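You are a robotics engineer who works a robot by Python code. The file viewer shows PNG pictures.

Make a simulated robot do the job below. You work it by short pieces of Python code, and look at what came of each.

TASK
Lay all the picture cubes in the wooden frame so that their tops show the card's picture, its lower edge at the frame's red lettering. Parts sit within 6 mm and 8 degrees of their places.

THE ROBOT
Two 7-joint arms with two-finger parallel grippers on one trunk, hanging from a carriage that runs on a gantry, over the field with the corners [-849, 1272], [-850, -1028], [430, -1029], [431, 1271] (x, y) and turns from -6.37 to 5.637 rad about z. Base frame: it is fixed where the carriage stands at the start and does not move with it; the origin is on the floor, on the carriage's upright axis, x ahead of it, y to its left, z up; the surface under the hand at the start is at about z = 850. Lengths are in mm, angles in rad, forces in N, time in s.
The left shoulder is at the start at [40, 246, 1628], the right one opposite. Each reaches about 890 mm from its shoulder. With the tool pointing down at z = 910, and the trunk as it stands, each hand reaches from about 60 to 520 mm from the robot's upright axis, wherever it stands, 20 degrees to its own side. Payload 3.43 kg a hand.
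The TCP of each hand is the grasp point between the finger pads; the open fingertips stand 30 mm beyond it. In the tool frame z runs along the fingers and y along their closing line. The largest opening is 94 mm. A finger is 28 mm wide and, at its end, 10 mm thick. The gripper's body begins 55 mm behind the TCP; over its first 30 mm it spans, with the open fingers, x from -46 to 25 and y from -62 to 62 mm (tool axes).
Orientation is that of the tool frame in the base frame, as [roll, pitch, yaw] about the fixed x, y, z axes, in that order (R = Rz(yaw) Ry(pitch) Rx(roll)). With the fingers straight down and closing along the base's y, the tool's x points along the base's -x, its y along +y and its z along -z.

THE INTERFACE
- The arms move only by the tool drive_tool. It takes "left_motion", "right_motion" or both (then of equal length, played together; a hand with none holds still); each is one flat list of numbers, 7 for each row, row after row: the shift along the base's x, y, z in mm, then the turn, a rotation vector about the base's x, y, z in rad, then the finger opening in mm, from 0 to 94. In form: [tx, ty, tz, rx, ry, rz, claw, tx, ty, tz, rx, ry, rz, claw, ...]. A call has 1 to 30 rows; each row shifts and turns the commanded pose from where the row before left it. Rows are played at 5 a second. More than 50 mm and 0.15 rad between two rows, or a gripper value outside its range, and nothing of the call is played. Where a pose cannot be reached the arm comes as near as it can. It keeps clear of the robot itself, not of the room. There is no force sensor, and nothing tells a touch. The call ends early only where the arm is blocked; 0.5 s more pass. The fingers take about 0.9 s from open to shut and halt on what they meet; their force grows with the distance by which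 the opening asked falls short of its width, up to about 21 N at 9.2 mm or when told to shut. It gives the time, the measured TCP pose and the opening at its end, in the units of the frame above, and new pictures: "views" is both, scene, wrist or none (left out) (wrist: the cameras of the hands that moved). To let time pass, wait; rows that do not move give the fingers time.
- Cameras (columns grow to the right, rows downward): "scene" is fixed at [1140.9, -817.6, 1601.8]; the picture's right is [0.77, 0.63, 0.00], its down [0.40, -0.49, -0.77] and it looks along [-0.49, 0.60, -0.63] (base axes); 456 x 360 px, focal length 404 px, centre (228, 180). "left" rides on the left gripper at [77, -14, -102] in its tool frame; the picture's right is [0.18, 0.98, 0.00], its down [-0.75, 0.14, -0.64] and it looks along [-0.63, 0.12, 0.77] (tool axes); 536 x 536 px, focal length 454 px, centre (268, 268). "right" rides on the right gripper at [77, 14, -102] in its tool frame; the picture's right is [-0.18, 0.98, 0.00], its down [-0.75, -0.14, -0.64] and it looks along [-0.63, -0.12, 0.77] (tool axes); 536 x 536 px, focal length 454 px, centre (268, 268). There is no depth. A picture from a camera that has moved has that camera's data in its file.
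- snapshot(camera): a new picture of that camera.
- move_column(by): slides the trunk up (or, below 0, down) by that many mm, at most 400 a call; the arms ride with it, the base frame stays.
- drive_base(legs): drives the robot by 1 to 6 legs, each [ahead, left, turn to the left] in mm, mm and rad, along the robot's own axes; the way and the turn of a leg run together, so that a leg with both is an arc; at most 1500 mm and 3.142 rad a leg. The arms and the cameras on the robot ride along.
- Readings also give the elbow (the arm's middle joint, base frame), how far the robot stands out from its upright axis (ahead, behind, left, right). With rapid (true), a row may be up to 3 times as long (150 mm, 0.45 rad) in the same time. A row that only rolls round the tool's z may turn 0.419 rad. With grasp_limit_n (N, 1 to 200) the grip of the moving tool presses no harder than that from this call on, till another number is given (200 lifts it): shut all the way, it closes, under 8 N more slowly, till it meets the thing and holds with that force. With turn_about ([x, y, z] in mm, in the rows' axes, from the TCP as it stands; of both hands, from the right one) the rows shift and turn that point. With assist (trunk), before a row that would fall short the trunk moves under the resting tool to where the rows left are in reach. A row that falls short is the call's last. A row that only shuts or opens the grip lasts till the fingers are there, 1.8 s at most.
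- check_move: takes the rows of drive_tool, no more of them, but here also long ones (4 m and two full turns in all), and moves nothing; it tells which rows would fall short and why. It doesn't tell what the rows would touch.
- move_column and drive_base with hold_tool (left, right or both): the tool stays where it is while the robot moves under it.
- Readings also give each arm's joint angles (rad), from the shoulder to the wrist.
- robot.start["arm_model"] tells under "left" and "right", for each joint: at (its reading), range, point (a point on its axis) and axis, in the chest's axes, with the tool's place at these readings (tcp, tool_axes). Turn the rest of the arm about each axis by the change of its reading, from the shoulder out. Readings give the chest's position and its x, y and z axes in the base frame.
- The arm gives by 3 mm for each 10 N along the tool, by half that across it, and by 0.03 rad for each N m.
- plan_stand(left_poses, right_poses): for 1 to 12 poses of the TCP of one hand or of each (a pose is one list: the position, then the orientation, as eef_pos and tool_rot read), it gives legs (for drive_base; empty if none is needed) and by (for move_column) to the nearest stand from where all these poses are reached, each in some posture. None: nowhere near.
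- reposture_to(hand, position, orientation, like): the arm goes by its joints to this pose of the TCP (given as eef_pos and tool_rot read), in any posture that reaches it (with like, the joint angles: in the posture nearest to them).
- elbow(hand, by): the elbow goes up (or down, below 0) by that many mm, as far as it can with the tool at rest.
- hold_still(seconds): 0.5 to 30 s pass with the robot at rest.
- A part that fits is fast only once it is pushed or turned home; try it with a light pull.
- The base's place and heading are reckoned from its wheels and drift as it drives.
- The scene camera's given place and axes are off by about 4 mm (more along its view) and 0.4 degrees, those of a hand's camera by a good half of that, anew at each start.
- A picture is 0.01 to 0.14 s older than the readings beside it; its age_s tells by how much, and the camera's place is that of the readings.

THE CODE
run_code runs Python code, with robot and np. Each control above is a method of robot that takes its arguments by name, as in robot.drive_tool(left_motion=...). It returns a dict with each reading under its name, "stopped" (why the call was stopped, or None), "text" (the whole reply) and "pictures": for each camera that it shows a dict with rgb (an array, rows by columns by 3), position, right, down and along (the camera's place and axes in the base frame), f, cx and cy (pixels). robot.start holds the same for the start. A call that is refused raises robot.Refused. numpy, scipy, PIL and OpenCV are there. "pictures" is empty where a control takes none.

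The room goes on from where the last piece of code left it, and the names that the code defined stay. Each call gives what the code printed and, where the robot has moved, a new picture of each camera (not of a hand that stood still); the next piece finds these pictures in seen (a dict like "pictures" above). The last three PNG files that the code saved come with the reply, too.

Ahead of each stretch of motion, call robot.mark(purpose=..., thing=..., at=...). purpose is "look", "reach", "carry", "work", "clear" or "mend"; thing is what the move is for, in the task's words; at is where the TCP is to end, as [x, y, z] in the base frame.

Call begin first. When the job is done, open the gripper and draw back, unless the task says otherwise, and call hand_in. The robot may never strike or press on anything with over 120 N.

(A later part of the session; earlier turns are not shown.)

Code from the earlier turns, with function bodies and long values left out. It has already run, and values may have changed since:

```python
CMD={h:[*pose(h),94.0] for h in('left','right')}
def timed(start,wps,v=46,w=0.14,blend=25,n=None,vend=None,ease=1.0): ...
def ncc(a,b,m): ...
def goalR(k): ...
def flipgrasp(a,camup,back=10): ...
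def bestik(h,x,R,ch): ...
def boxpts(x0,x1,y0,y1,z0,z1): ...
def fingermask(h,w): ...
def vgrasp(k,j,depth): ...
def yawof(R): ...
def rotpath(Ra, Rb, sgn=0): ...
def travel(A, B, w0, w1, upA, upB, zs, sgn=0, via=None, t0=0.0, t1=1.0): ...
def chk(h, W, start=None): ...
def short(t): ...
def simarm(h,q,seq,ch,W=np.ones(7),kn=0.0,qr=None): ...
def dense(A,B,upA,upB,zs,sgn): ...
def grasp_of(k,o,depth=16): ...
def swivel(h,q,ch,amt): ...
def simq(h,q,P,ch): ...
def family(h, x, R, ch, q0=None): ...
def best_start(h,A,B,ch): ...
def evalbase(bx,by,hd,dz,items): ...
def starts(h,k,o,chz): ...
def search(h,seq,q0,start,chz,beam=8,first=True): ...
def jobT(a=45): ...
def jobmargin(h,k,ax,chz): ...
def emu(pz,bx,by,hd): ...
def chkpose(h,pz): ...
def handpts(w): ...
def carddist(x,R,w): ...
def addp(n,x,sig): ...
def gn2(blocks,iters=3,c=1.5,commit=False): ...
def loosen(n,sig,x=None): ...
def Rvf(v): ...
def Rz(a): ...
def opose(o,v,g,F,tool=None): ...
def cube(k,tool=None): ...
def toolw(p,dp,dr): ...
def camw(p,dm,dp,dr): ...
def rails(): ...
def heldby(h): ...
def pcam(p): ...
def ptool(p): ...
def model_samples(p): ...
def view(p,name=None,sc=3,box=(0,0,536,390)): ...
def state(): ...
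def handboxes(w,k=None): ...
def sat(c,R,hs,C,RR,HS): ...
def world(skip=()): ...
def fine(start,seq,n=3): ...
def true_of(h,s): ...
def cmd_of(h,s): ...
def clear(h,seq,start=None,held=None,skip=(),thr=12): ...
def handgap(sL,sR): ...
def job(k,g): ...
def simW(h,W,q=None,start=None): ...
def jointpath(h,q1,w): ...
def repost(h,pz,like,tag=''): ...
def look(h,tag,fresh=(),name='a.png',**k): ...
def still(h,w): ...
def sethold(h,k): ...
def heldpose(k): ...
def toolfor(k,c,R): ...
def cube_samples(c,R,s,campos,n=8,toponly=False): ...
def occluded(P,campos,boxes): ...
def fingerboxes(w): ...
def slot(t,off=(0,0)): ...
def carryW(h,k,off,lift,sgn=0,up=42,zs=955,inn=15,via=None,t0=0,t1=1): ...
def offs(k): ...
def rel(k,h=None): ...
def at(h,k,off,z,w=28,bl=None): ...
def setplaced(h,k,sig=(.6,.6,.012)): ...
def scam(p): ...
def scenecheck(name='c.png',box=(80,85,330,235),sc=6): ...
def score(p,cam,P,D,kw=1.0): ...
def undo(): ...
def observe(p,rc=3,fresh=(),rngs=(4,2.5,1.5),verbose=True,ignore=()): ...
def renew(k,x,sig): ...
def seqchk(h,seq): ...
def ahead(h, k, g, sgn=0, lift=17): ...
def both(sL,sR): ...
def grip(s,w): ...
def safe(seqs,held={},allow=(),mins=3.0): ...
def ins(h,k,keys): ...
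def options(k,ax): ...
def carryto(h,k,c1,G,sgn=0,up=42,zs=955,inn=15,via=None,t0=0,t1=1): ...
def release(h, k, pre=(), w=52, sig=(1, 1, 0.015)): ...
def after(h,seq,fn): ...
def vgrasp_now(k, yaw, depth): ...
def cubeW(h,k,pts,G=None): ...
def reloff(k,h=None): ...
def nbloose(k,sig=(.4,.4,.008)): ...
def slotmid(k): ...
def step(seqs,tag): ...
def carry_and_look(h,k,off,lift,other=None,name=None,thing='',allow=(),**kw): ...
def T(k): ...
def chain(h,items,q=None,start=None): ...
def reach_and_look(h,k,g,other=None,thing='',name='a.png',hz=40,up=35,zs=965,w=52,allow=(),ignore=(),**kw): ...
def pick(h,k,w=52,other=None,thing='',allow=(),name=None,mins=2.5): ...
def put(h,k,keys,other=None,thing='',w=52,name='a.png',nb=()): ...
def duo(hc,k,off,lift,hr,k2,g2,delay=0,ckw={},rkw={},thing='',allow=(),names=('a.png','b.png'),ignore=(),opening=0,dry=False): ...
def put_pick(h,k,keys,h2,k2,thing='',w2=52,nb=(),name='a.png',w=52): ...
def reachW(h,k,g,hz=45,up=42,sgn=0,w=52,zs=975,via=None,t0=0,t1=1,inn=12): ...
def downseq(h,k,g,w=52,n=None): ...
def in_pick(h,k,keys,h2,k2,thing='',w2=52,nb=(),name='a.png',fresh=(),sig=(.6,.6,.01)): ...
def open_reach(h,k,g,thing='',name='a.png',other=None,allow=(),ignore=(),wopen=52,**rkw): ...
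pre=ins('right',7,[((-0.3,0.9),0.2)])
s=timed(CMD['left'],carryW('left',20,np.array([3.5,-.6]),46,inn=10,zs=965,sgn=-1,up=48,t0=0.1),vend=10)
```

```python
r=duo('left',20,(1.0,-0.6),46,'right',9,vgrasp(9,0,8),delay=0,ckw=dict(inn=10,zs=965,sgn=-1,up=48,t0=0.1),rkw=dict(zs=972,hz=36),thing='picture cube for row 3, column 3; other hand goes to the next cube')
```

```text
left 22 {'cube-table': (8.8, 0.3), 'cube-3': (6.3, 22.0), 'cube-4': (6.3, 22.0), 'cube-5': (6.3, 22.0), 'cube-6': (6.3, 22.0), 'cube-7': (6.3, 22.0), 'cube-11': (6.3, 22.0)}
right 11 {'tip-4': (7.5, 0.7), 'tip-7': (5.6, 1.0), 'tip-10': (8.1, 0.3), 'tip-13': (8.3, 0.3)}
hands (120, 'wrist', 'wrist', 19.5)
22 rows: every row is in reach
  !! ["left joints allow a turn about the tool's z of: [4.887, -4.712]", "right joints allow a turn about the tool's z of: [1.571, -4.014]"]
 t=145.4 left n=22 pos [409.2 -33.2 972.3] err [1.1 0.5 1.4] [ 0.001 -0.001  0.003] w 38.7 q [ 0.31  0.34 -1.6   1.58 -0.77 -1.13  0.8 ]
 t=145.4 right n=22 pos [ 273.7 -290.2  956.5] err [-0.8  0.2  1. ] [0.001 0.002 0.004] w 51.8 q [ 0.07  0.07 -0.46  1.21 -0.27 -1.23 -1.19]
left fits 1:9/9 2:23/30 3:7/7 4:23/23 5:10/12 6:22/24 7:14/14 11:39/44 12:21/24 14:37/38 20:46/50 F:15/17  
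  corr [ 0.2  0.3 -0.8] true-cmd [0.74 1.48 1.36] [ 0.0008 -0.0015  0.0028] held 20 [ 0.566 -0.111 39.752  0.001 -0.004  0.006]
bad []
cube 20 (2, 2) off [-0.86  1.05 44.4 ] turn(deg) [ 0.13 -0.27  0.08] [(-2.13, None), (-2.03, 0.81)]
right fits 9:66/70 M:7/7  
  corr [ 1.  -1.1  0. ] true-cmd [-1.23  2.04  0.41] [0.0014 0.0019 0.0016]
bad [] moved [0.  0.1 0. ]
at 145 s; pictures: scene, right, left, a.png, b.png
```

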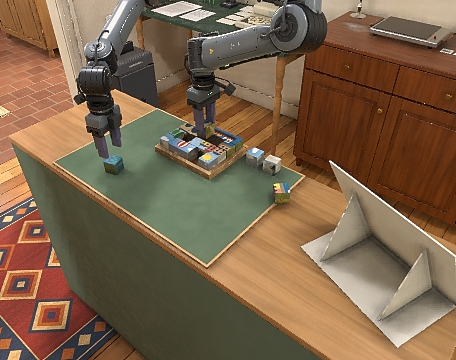

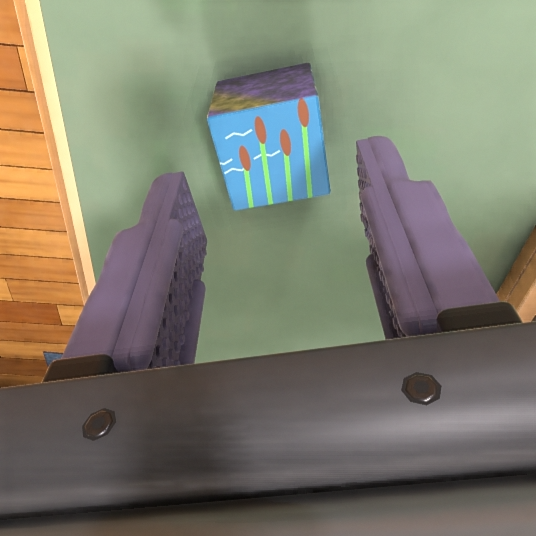

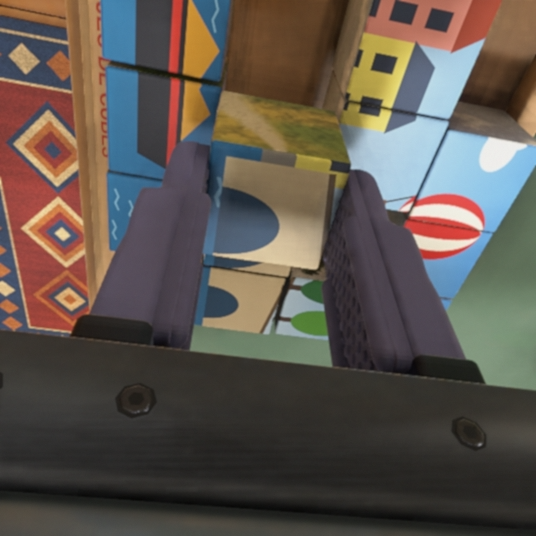

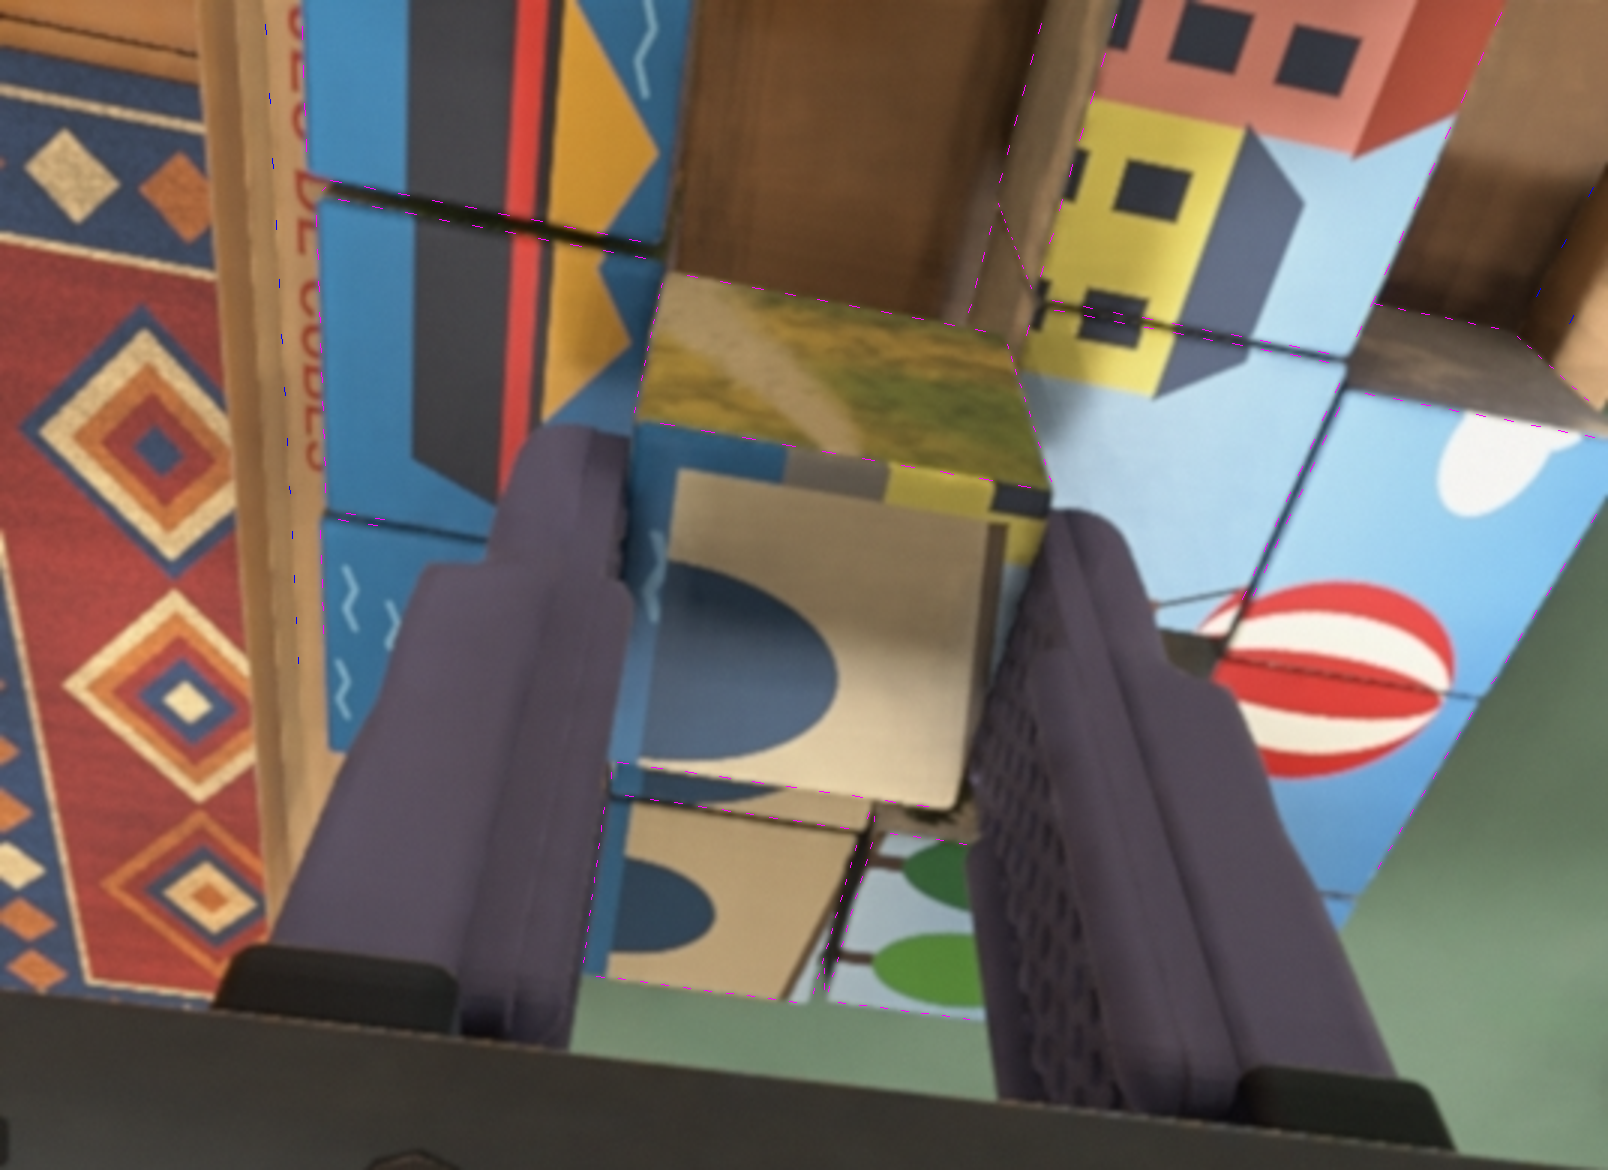

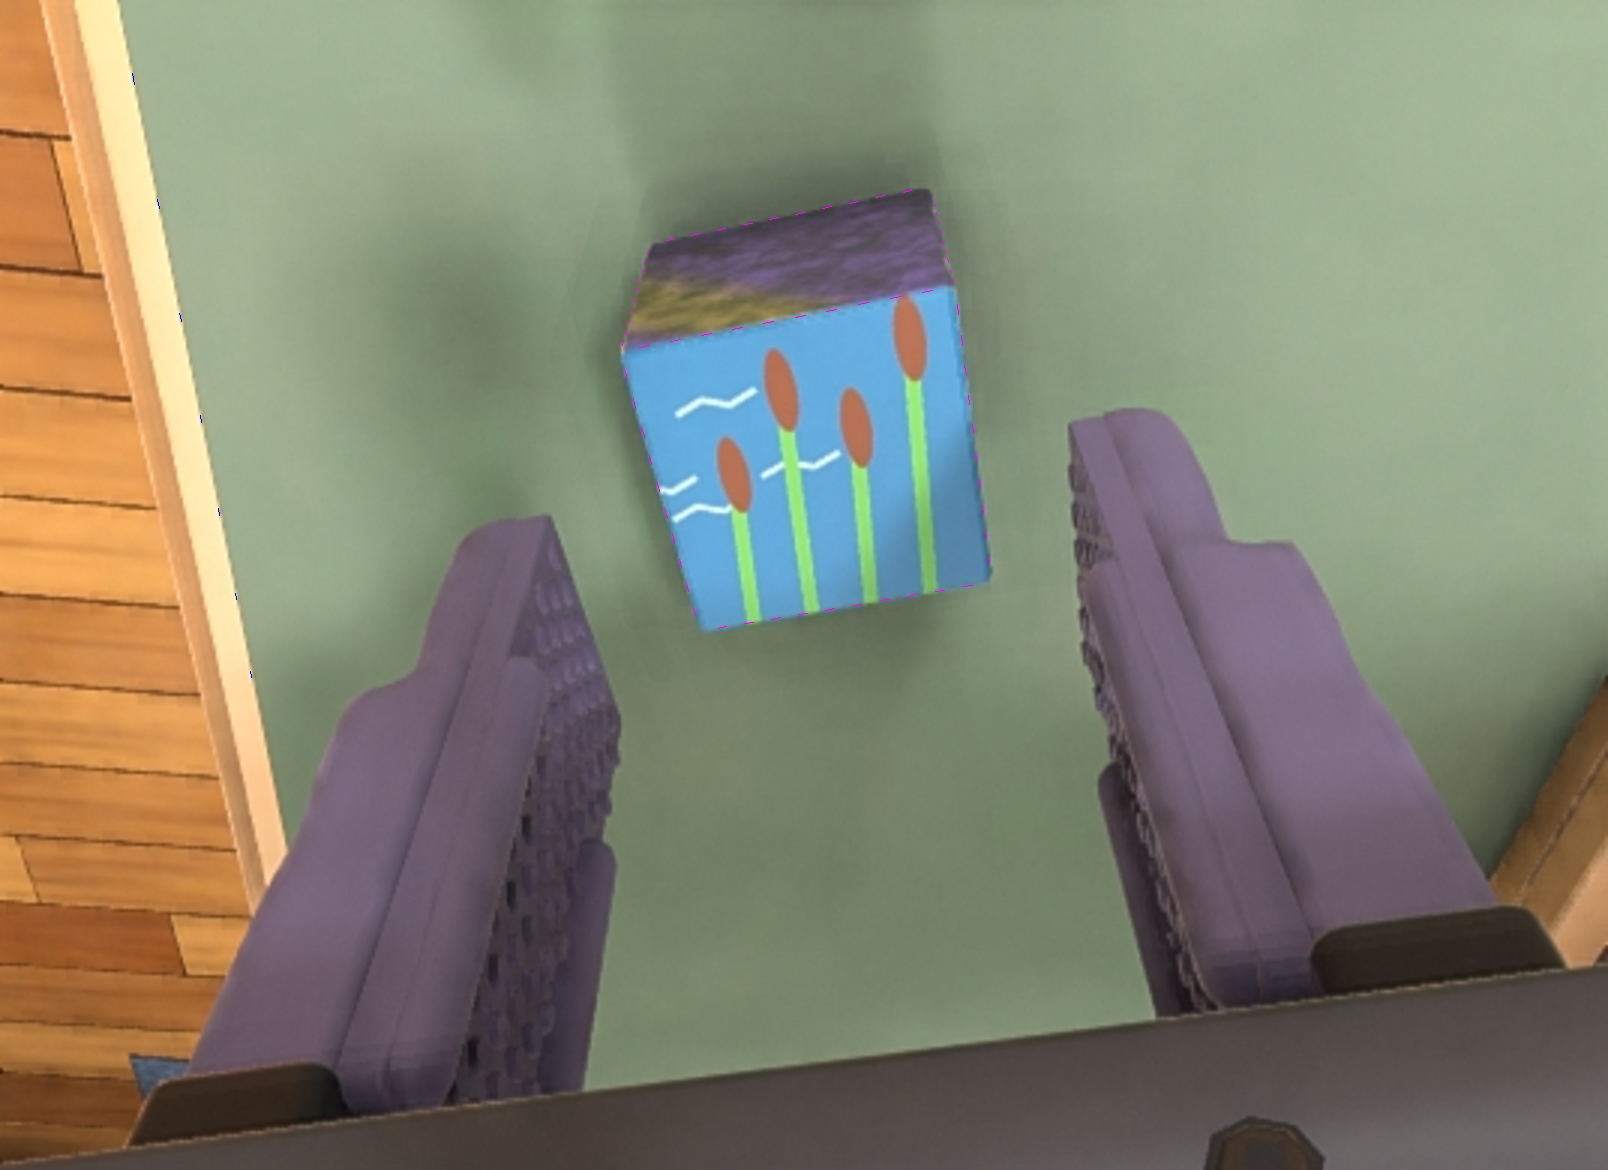

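```python
p=in_pick('left',20,[((-0.2,0.2),44),((0.3,-0.5),43),((0.4,-0.6),41.5),((0.4,-0.6),39),((0.4,-0.6),35),((0.4,-0.6),30)],'right',9,thing='picture cube for row 3, column 3; other hand grips the next cube',nb=(4,6,5),sig=(.3,.3,.006))
```

```text
{('tip', 9): (6.1, 5.0)}
{('cube', 3): (2.6, 2.7), ('cube', 4): (1.6, 6.0), ('cube', 5): (2.5, 2.7), ('cube', 7): (2.4, 2.7), ('cube', 11): (1.8, 6.0), ('cube', 6): (1.5, 3.3)}
6 rows: every row is in reach
  !! ["left joints allow a turn about the tool's z of: [4.712, -4.538]", "right joints allow a turn about the tool's z of: [1.396, -3.84]"]
 t=147.2 left n=6 pos [411.5 -34.8 958.1] err [2.  0.5 1.6] [-0.003  0.001 -0.004] w 38.7 q [ 0.33  0.33 -1.65  1.54 -0.69 -1.08  0.76]
 t=147.2 right n=6 pos [ 274.8 -292.5  920.9] err [-0.3 -0.7  1.5] [-0.001  0.003 -0.002] w 39.1 q [ 0.14  0.05 -0.5   1.02 -0.24 -1.1  -1.19]
left fits 1:7/7 2:6/10 3:7/7 4:19/23 5:12/14 6:18/19 7:22/22 11:43/47 12:12/17 14:31/31 20:40/49 F:9/15  
  corr [-0.7 -1.3 -0.4] true-cmd [1.79 0.93 1.38] [-0.0029  0.0017 -0.0041] held 20 [ 0.66   0.029 39.515  0.001 -0.004  0.006]
bad []
cube 20 (2, 2) off [ 1.42 -1.44 30.24] turn(deg) [-0.22  0.19 -0.37]
cube 4 (3, 2) off [-1.57 -0.3  -0.09] turn(deg) [ 0.    0.   -0.05]
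cube 6 (1, 2) off [ 1.58 -1.1  -0.09] turn(deg) [0.   0.   0.08]
cube 5 (2, 3) off [-1.1  -0.33 -0.09] turn(deg) [ 0.    0.   -0.42]
right fits 9:50/50 M:9/9  
  corr [ 0.   0.6 -0.3] true-cmd [-0.5   0.95 -0.2 ] [ 0.0004  0.0024 -0.0024] held 9 [ 0.176 -0.326 41.776 -0.006 -0.011 -0.002]
bad []
at 147 s; pictures: scene, right, left, a.png
```

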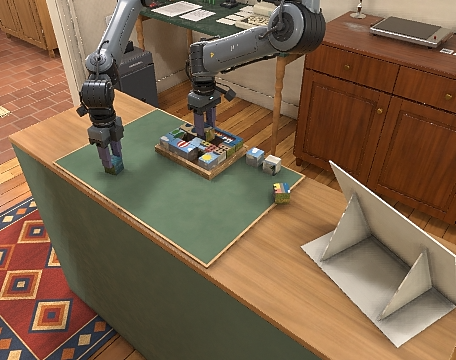

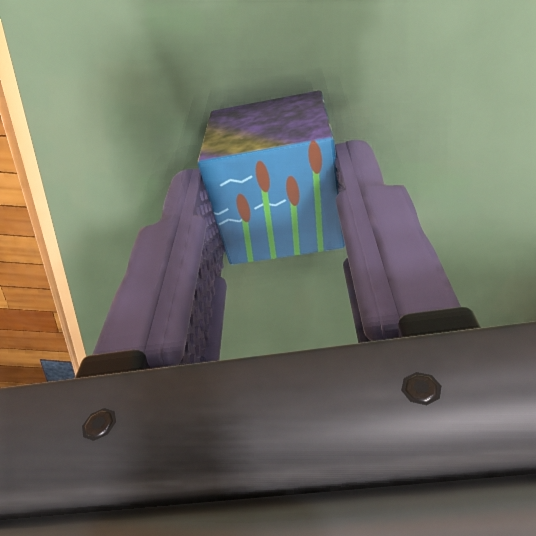

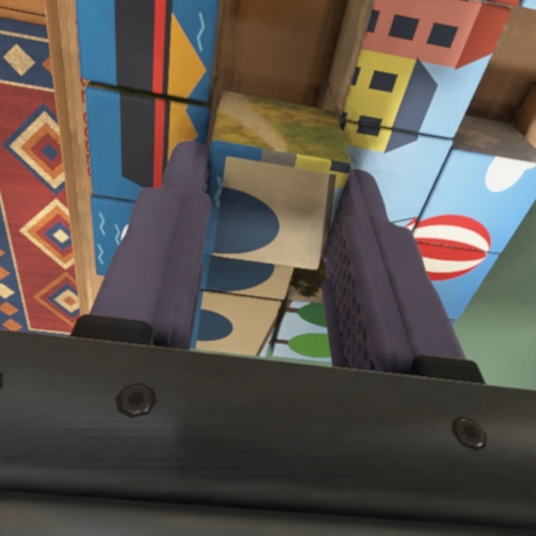

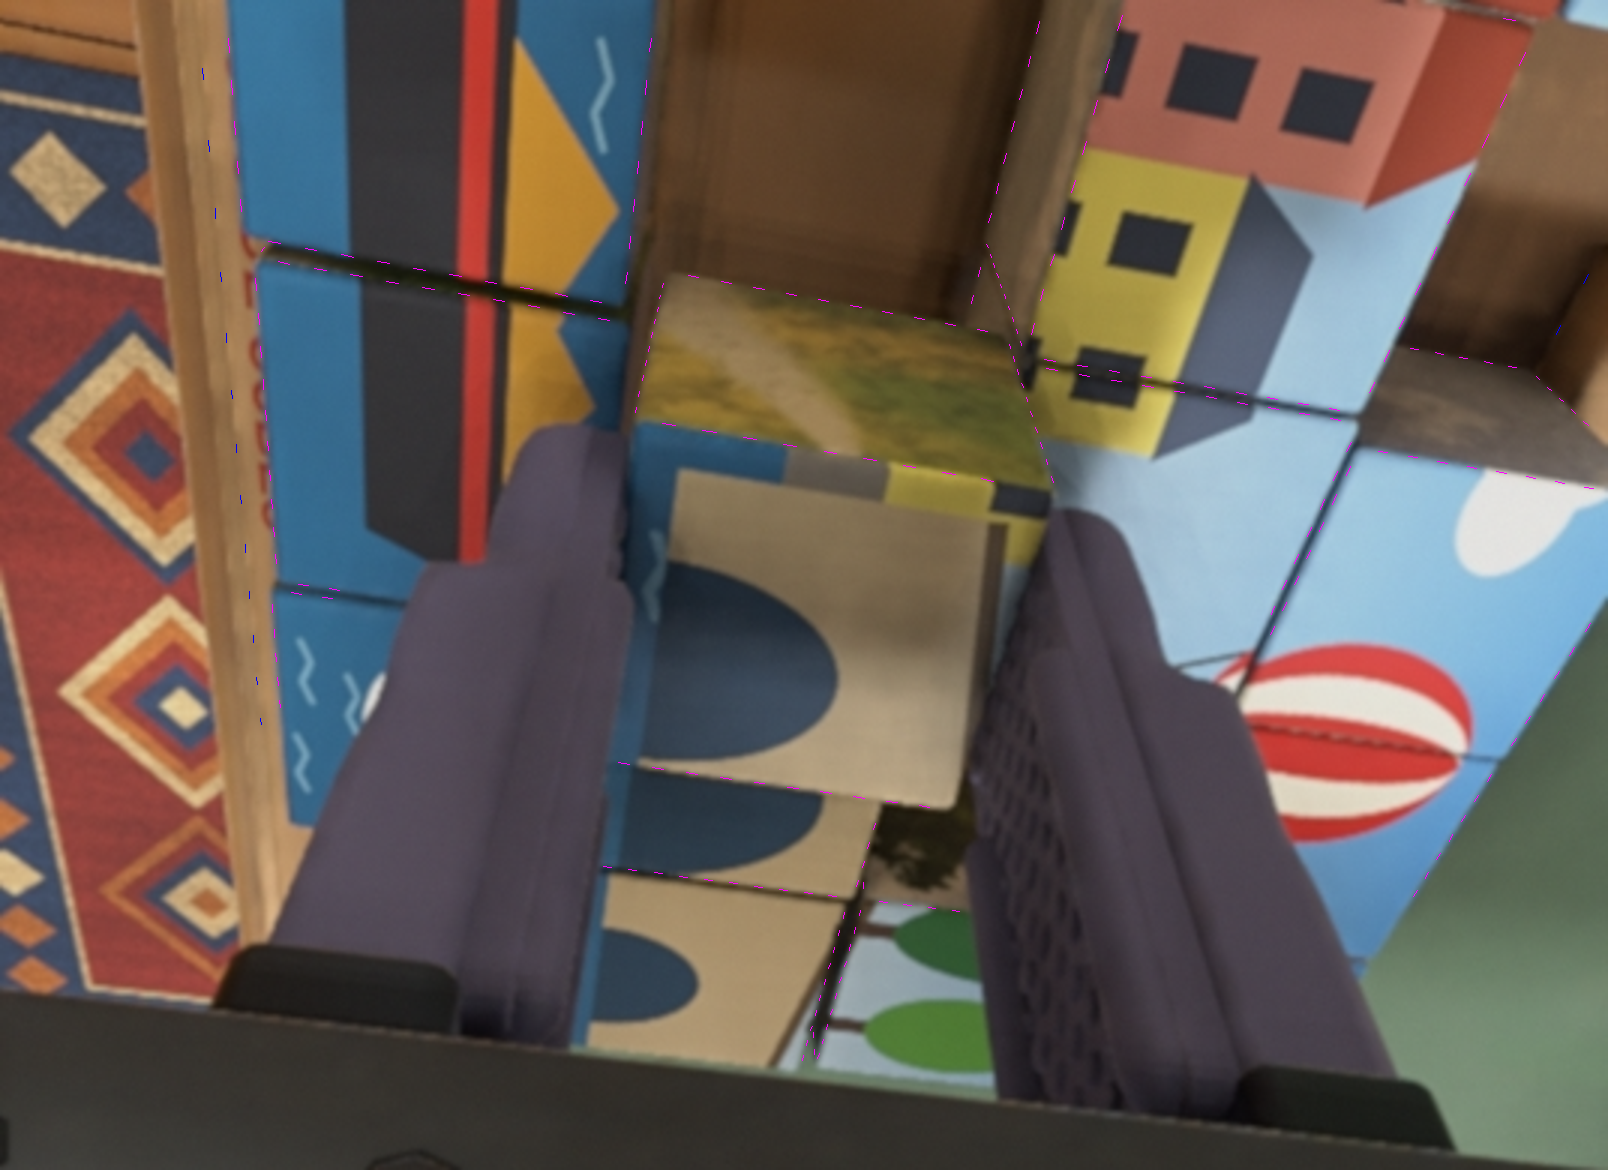

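```python
def zrel(k,gap=1.2): return float(30-(heldpose(k)[0][2]-20)+gap)
z=zrel(20); print(z)
p=put('left',20,[((0.6,-1.0),25),((-0.5,-0.6),18),((-1.5,-0.4),z+2),((-1.9,-0.3),z+.3),((-1.9,-0.3),z)],thing='picture cube for row 3, column 3',nb=(4,5,6,11,7),w=50)
```

```text
11.677235398361415
{('tip', 4): (1.3, 6.0), ('tip', 5): (5.0, 4.0), ('tip', 6): (1.4, 6.0), ('tip', 3): (5.3, 6.0)}
every row is in reach
  !! ["left joints allow a turn about the tool's z of: [4.712, -4.189]"]
 t=148.9 left n=6 pos [407.3 -33.1 940.1] err [1.2 1.2 2.1] [-0.002 -0.002 -0.   ] w 50.0 q [ 0.33  0.3  -1.68  1.46 -0.64 -1.05  0.73]
left fits 1:5/5 2:8/13 4:18/21 5:27/30 6:28/31 7:15/15 11:37/43 12:10/15 14:14/14 20:33/42 F:9/13  
  corr [-0.3 -0.2 -0.8] true-cmd [1.34 1.7  2.42] [ 0.0001 -0.0027 -0.0019]
bad []
cube 20 (2, 2) off [-2.05  0.78 -0.09] turn(deg) [ 0.    0.   -0.03]
cube 4 (3, 2) off [-1.54 -0.27 -0.09] turn(deg) [0.   0.   0.02]
cube 5 (2, 3) off [-1.14 -0.39 -0.09] turn(deg) [ 0.    0.   -0.27]
cube 6 (1, 2) off [ 1.48 -1.19 -0.09] turn(deg) [0.   0.   0.49]
cube 11 (1, 1) off [ 0.98 -0.66 -0.09] turn(deg) [0.   0.   0.26]
cube 7 (3, 1) off [-1.3   0.43 -0.09] turn(deg) [ 0.    0.   -0.31]
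at 149 s; pictures: scene, left, a.png
```

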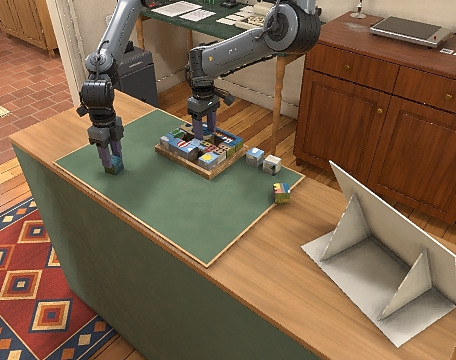

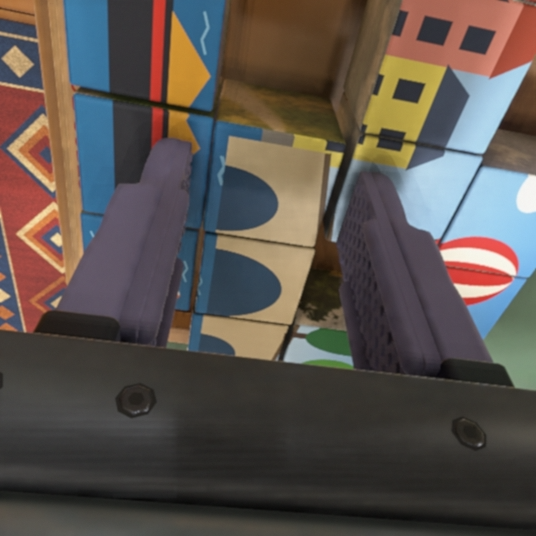

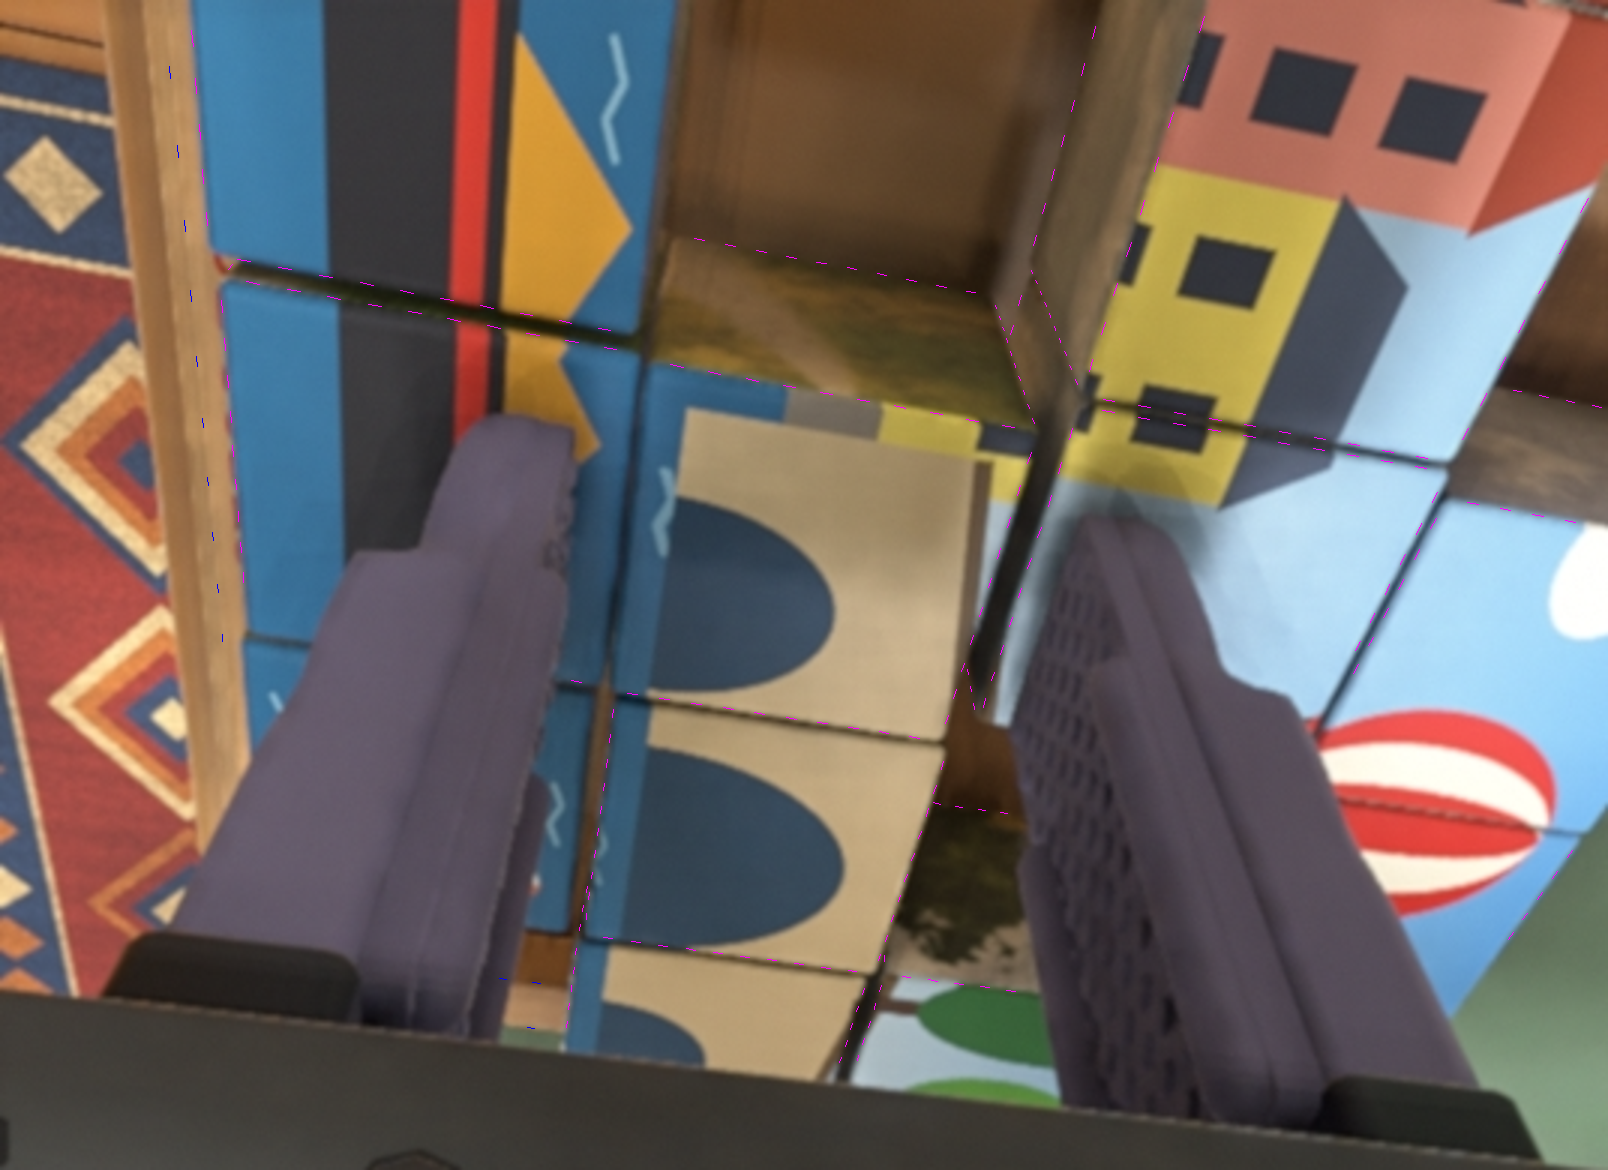

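```python
print(slotmid(9))
r=duo('right',9,(-6,6),18,'left',16,vgrasp(16,2,8),delay=0,ckw=dict(inn=32,zs=960,via=[(285,-20,962)]),rkw=dict(zs=965,hz=36,up=20),thing='picture cube for row 4, column 5; other hand goes to the next cube',allow=[('tip',4),('tip',6)])
```

```text
[(None, -0.29), (-0.44, None)]
right 13 {'cube-mat': (7.0, 0.3), 'cube-2': (5.9, 11.0), 'cube-3': (5.9, 13.0), 'cube-5': (6.8, 11.0), 'cube-rail0': (7.0, 13.0), 'cube-rail3': (7.0, 13.0), 'tip-3': (10.0, 13.0)}
left 7 {'tip-3': (10.1, 0.3), 'tip-4': (9.0, 0.3), 'tip-5': (9.7, 0.3), 'tip-7': (9.3, 0.3), 'tip-20': (9.0, 0.3), 'tip-6': (8.9, 0.3), 'tip-11': (9.2, 0.3)}
hands (137, 'body', 'wrist', 1.5)
13 rows: every row is in reach
  !! ["left joints allow a turn about the tool's z of: [4.189, -4.712]", "right joints allow a turn about the tool's z of: [3.491, -2.967]"]
 t=151.8 right n=13 pos [322.8  14.6 949.4] err [0.3 1.  1.3] [-0.003  0.002 -0.002] w 39.1 q [ 0.04  0.51 -1.5   1.65 -0.14 -1.13 -1.55]
 t=151.8 left n=13 pos [577.1   5.2 955.2] err [3.2 0.8 1.8] [-0.001  0.    -0.005] w 51.9 q [ 0.45  0.73 -1.99  1.78 -0.25 -0.94  0.6 ]
right fits 2:24/24 3:24/26 4:22/22 5:27/27 9:48/50 F:7/7  
  corr [ 0.1 -1.   1.2] true-cmd [-0.24  1.89  0.97] [-0.0018  0.0025  0.0001] held 9 [ 0.205 -0.198 41.868 -0.006 -0.01  -0.002]
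bad []
cube 9 (3, 4) off [-5.88  6.83 19.08] turn(deg) [-0.15 -0.01  0.12] [(None, 0.0), (-0.43, None)]
left fits 10:40/45 13:26/28 16:65/70 17:5/6 18:9/15 F:20/29  
  corr [ 0.6 -0.6 -0. ] true-cmd [2.16 1.06 1.89] [-0.001   0.0023 -0.0032]
bad [] moved [-0.  0.  0.]
at 152 s; pictures: scene, right, left, a.png, b.png
```

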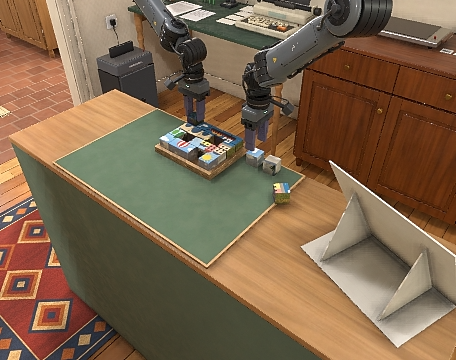

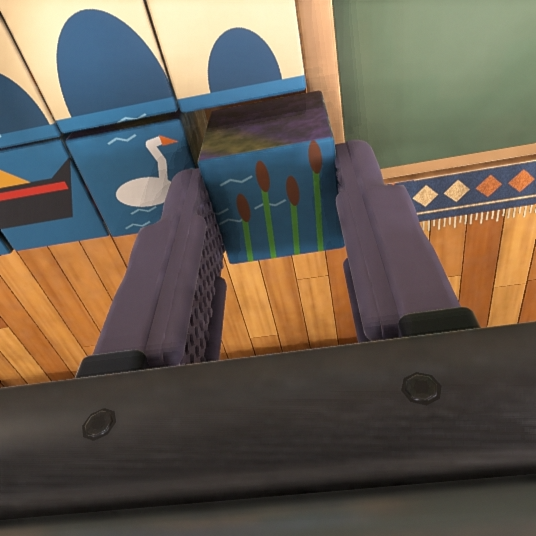

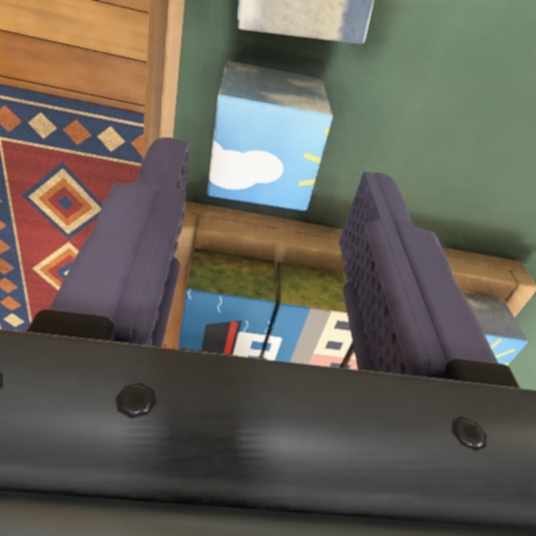

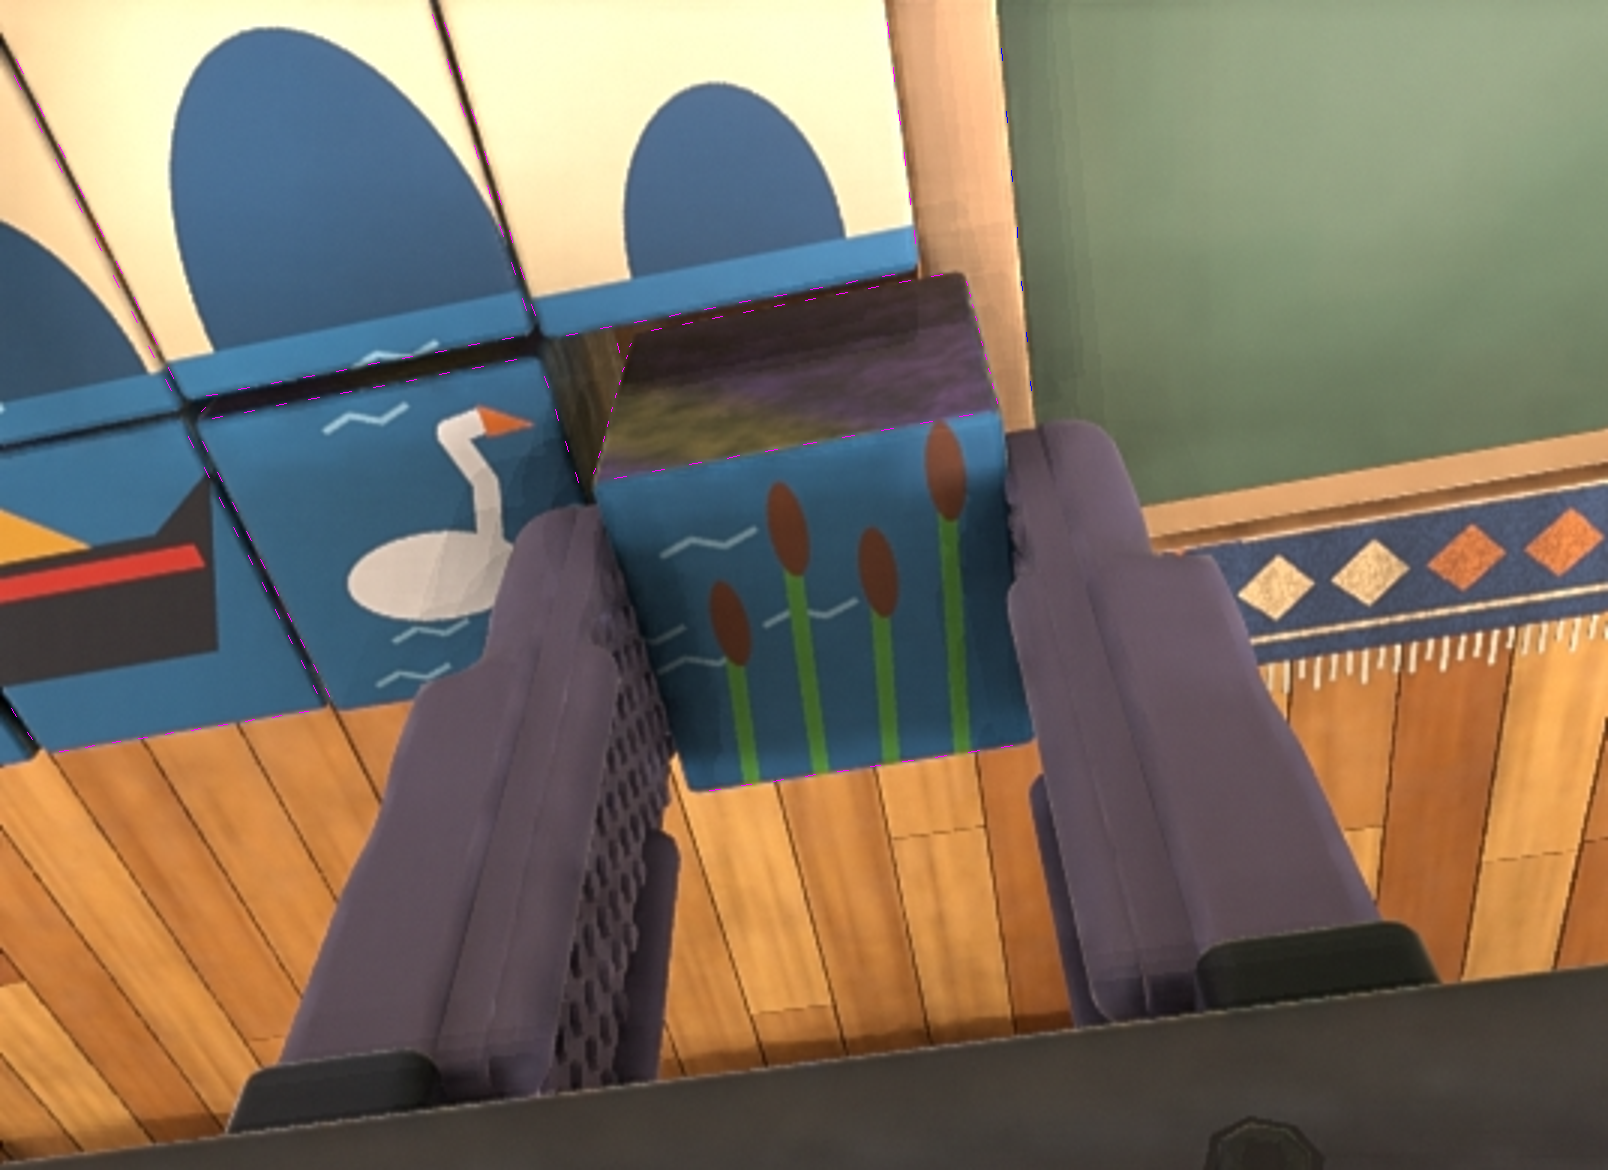

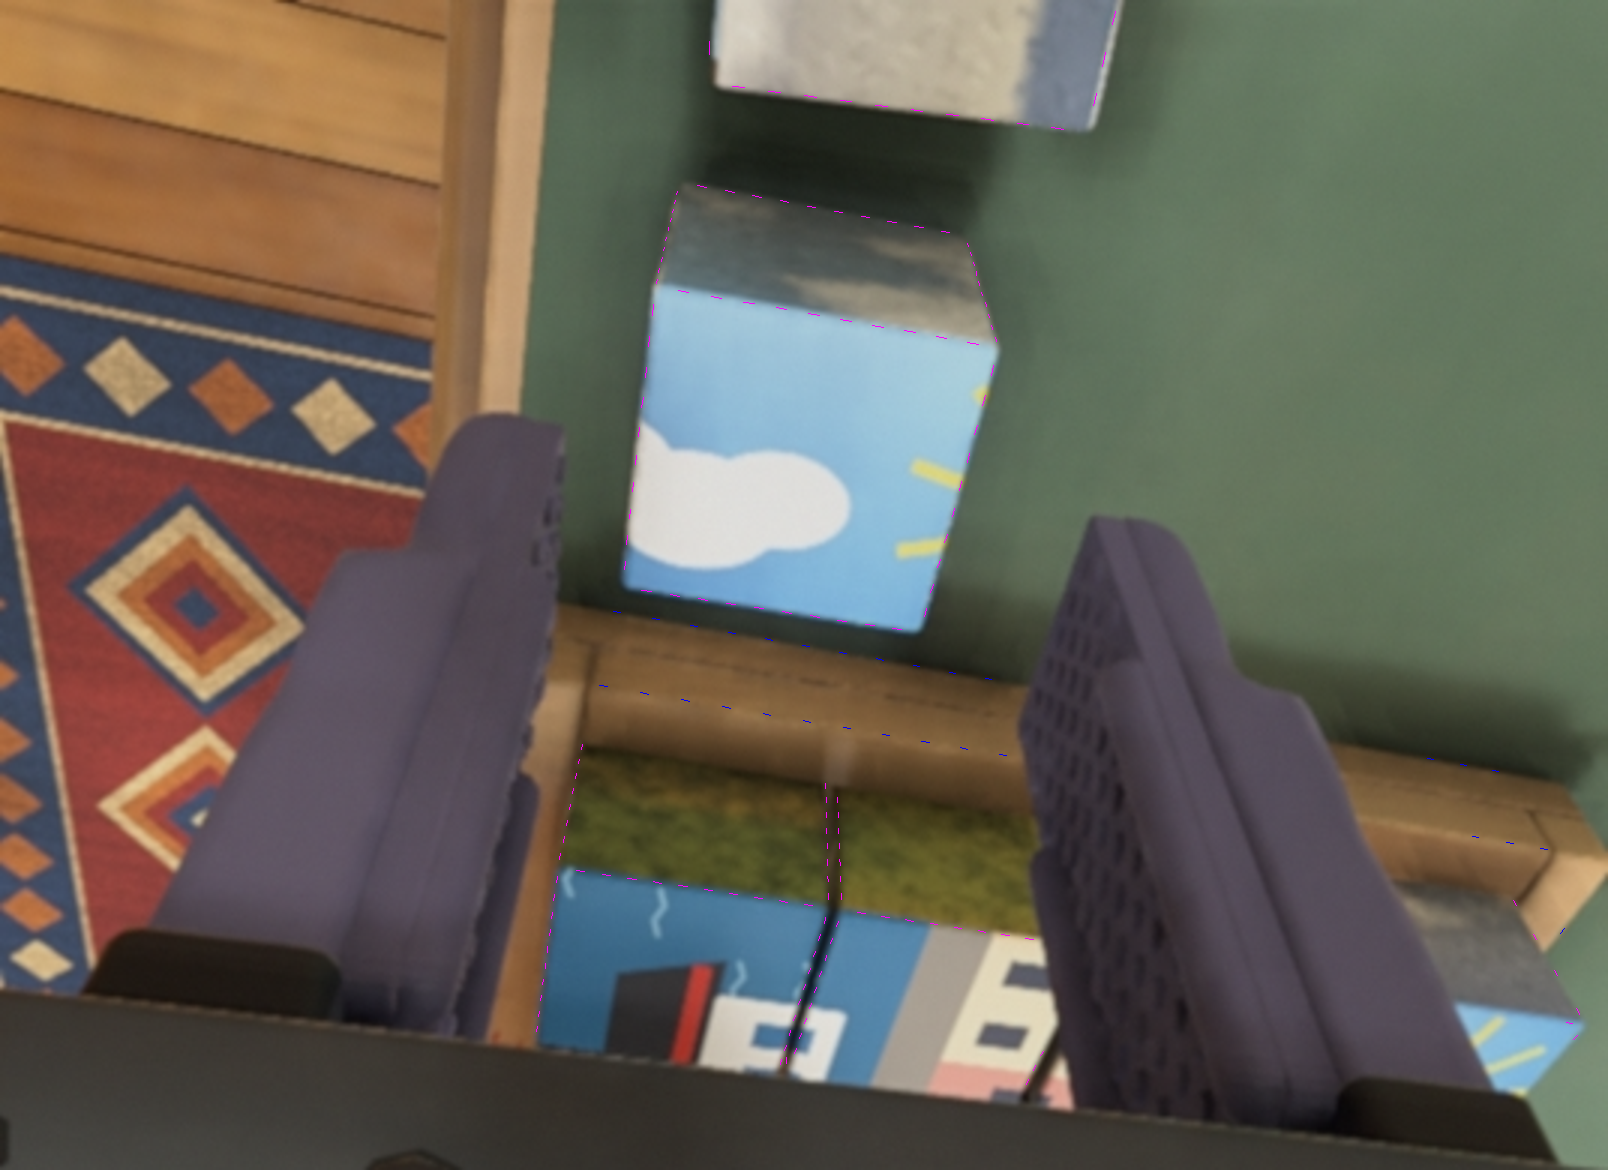

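```python
z=zrel(9); print(z)
p=in_pick('right',9,[((-3.2,3.6),17),((-0.8,0.8),15.5),((0.4,-0.7),14.2),((0.5,-0.8),12.5),((0.3,-0.6),z+1),((0.2,-0.5),z)],'left',16,thing='picture cube for row 4, column 5; other hand grips the next cube',nb=(2,3),sig=(.6,.6,.008))
```

```text
9.321483804584613
{('tip', 16): (6.1, 5.0)}
{('cube', 3): (-0.3, 4.0), ('cube', 2): (-0.3, 4.0), ('cube', 5): (0.7, 3.7), ('cube', 'rail0'): (1.6, 6.0), ('cube', 'rail3'): (1.9, 5.7), ('tip', 3): (1.4, 6.0)}
6 rows: every row is in reach
  !! ["left joints allow a turn about the tool's z of: [4.189, -4.712]", "right joints allow a turn about the tool's z of: [3.316, -2.967]"]
 t=153.5 right n=6 pos [327.4   6.7 938.9] err [-1.2  0.5  0.6] [-0.005  0.001 -0.001] w 39.1 q [ 0.04  0.48 -1.48  1.6  -0.16 -1.11 -1.55]
 t=153.5 left n=6 pos [576.2   6.2 919.3] err [3.2 1.1 1.4] [-0.003 -0.007 -0.005] w 39.2 q [ 0.41  0.66 -1.99  1.64 -0.22 -0.88  0.58]
right fits 2:18/18 3:18/18 4:17/20 5:38/38 6:6/6 7:3/5 9:24/24 20:9/10 F:7/7  
  corr [-0.1 -0.9  1. ] true-cmd [-1.03  1.69  0.69] [-0.0057  0.0026  0.0014] held 9 [ 0.153 -0.18  41.876 -0.006 -0.014 -0.001]
bad []
cube 9 (3, 4) off [-0.62 -0.82  9.06] turn(deg) [ 0.01 -0.01  0.02]
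cube 2 (2, 4) off [-0.62  0.59 -0.09] turn(deg) [ 0.    0.   -0.11]
cube 3 (3, 3) off [-0.86  0.55 -0.09] turn(deg) [0.   0.   0.19]
left fits 10:0/6 13:6/6 16:50/50 18:17/17 F:7/18 BAD ['F']
  corr [-0.2 -1.3 -1.4] true-cmd [1.71 1.03 1.99] [-0.004  -0.0041 -0.0042] held 16 [ 0.292 -0.051 42.048  0.    -0.014  0.003]
bad ['F']
at 154 s; pictures: scene, right, left, a.png
```

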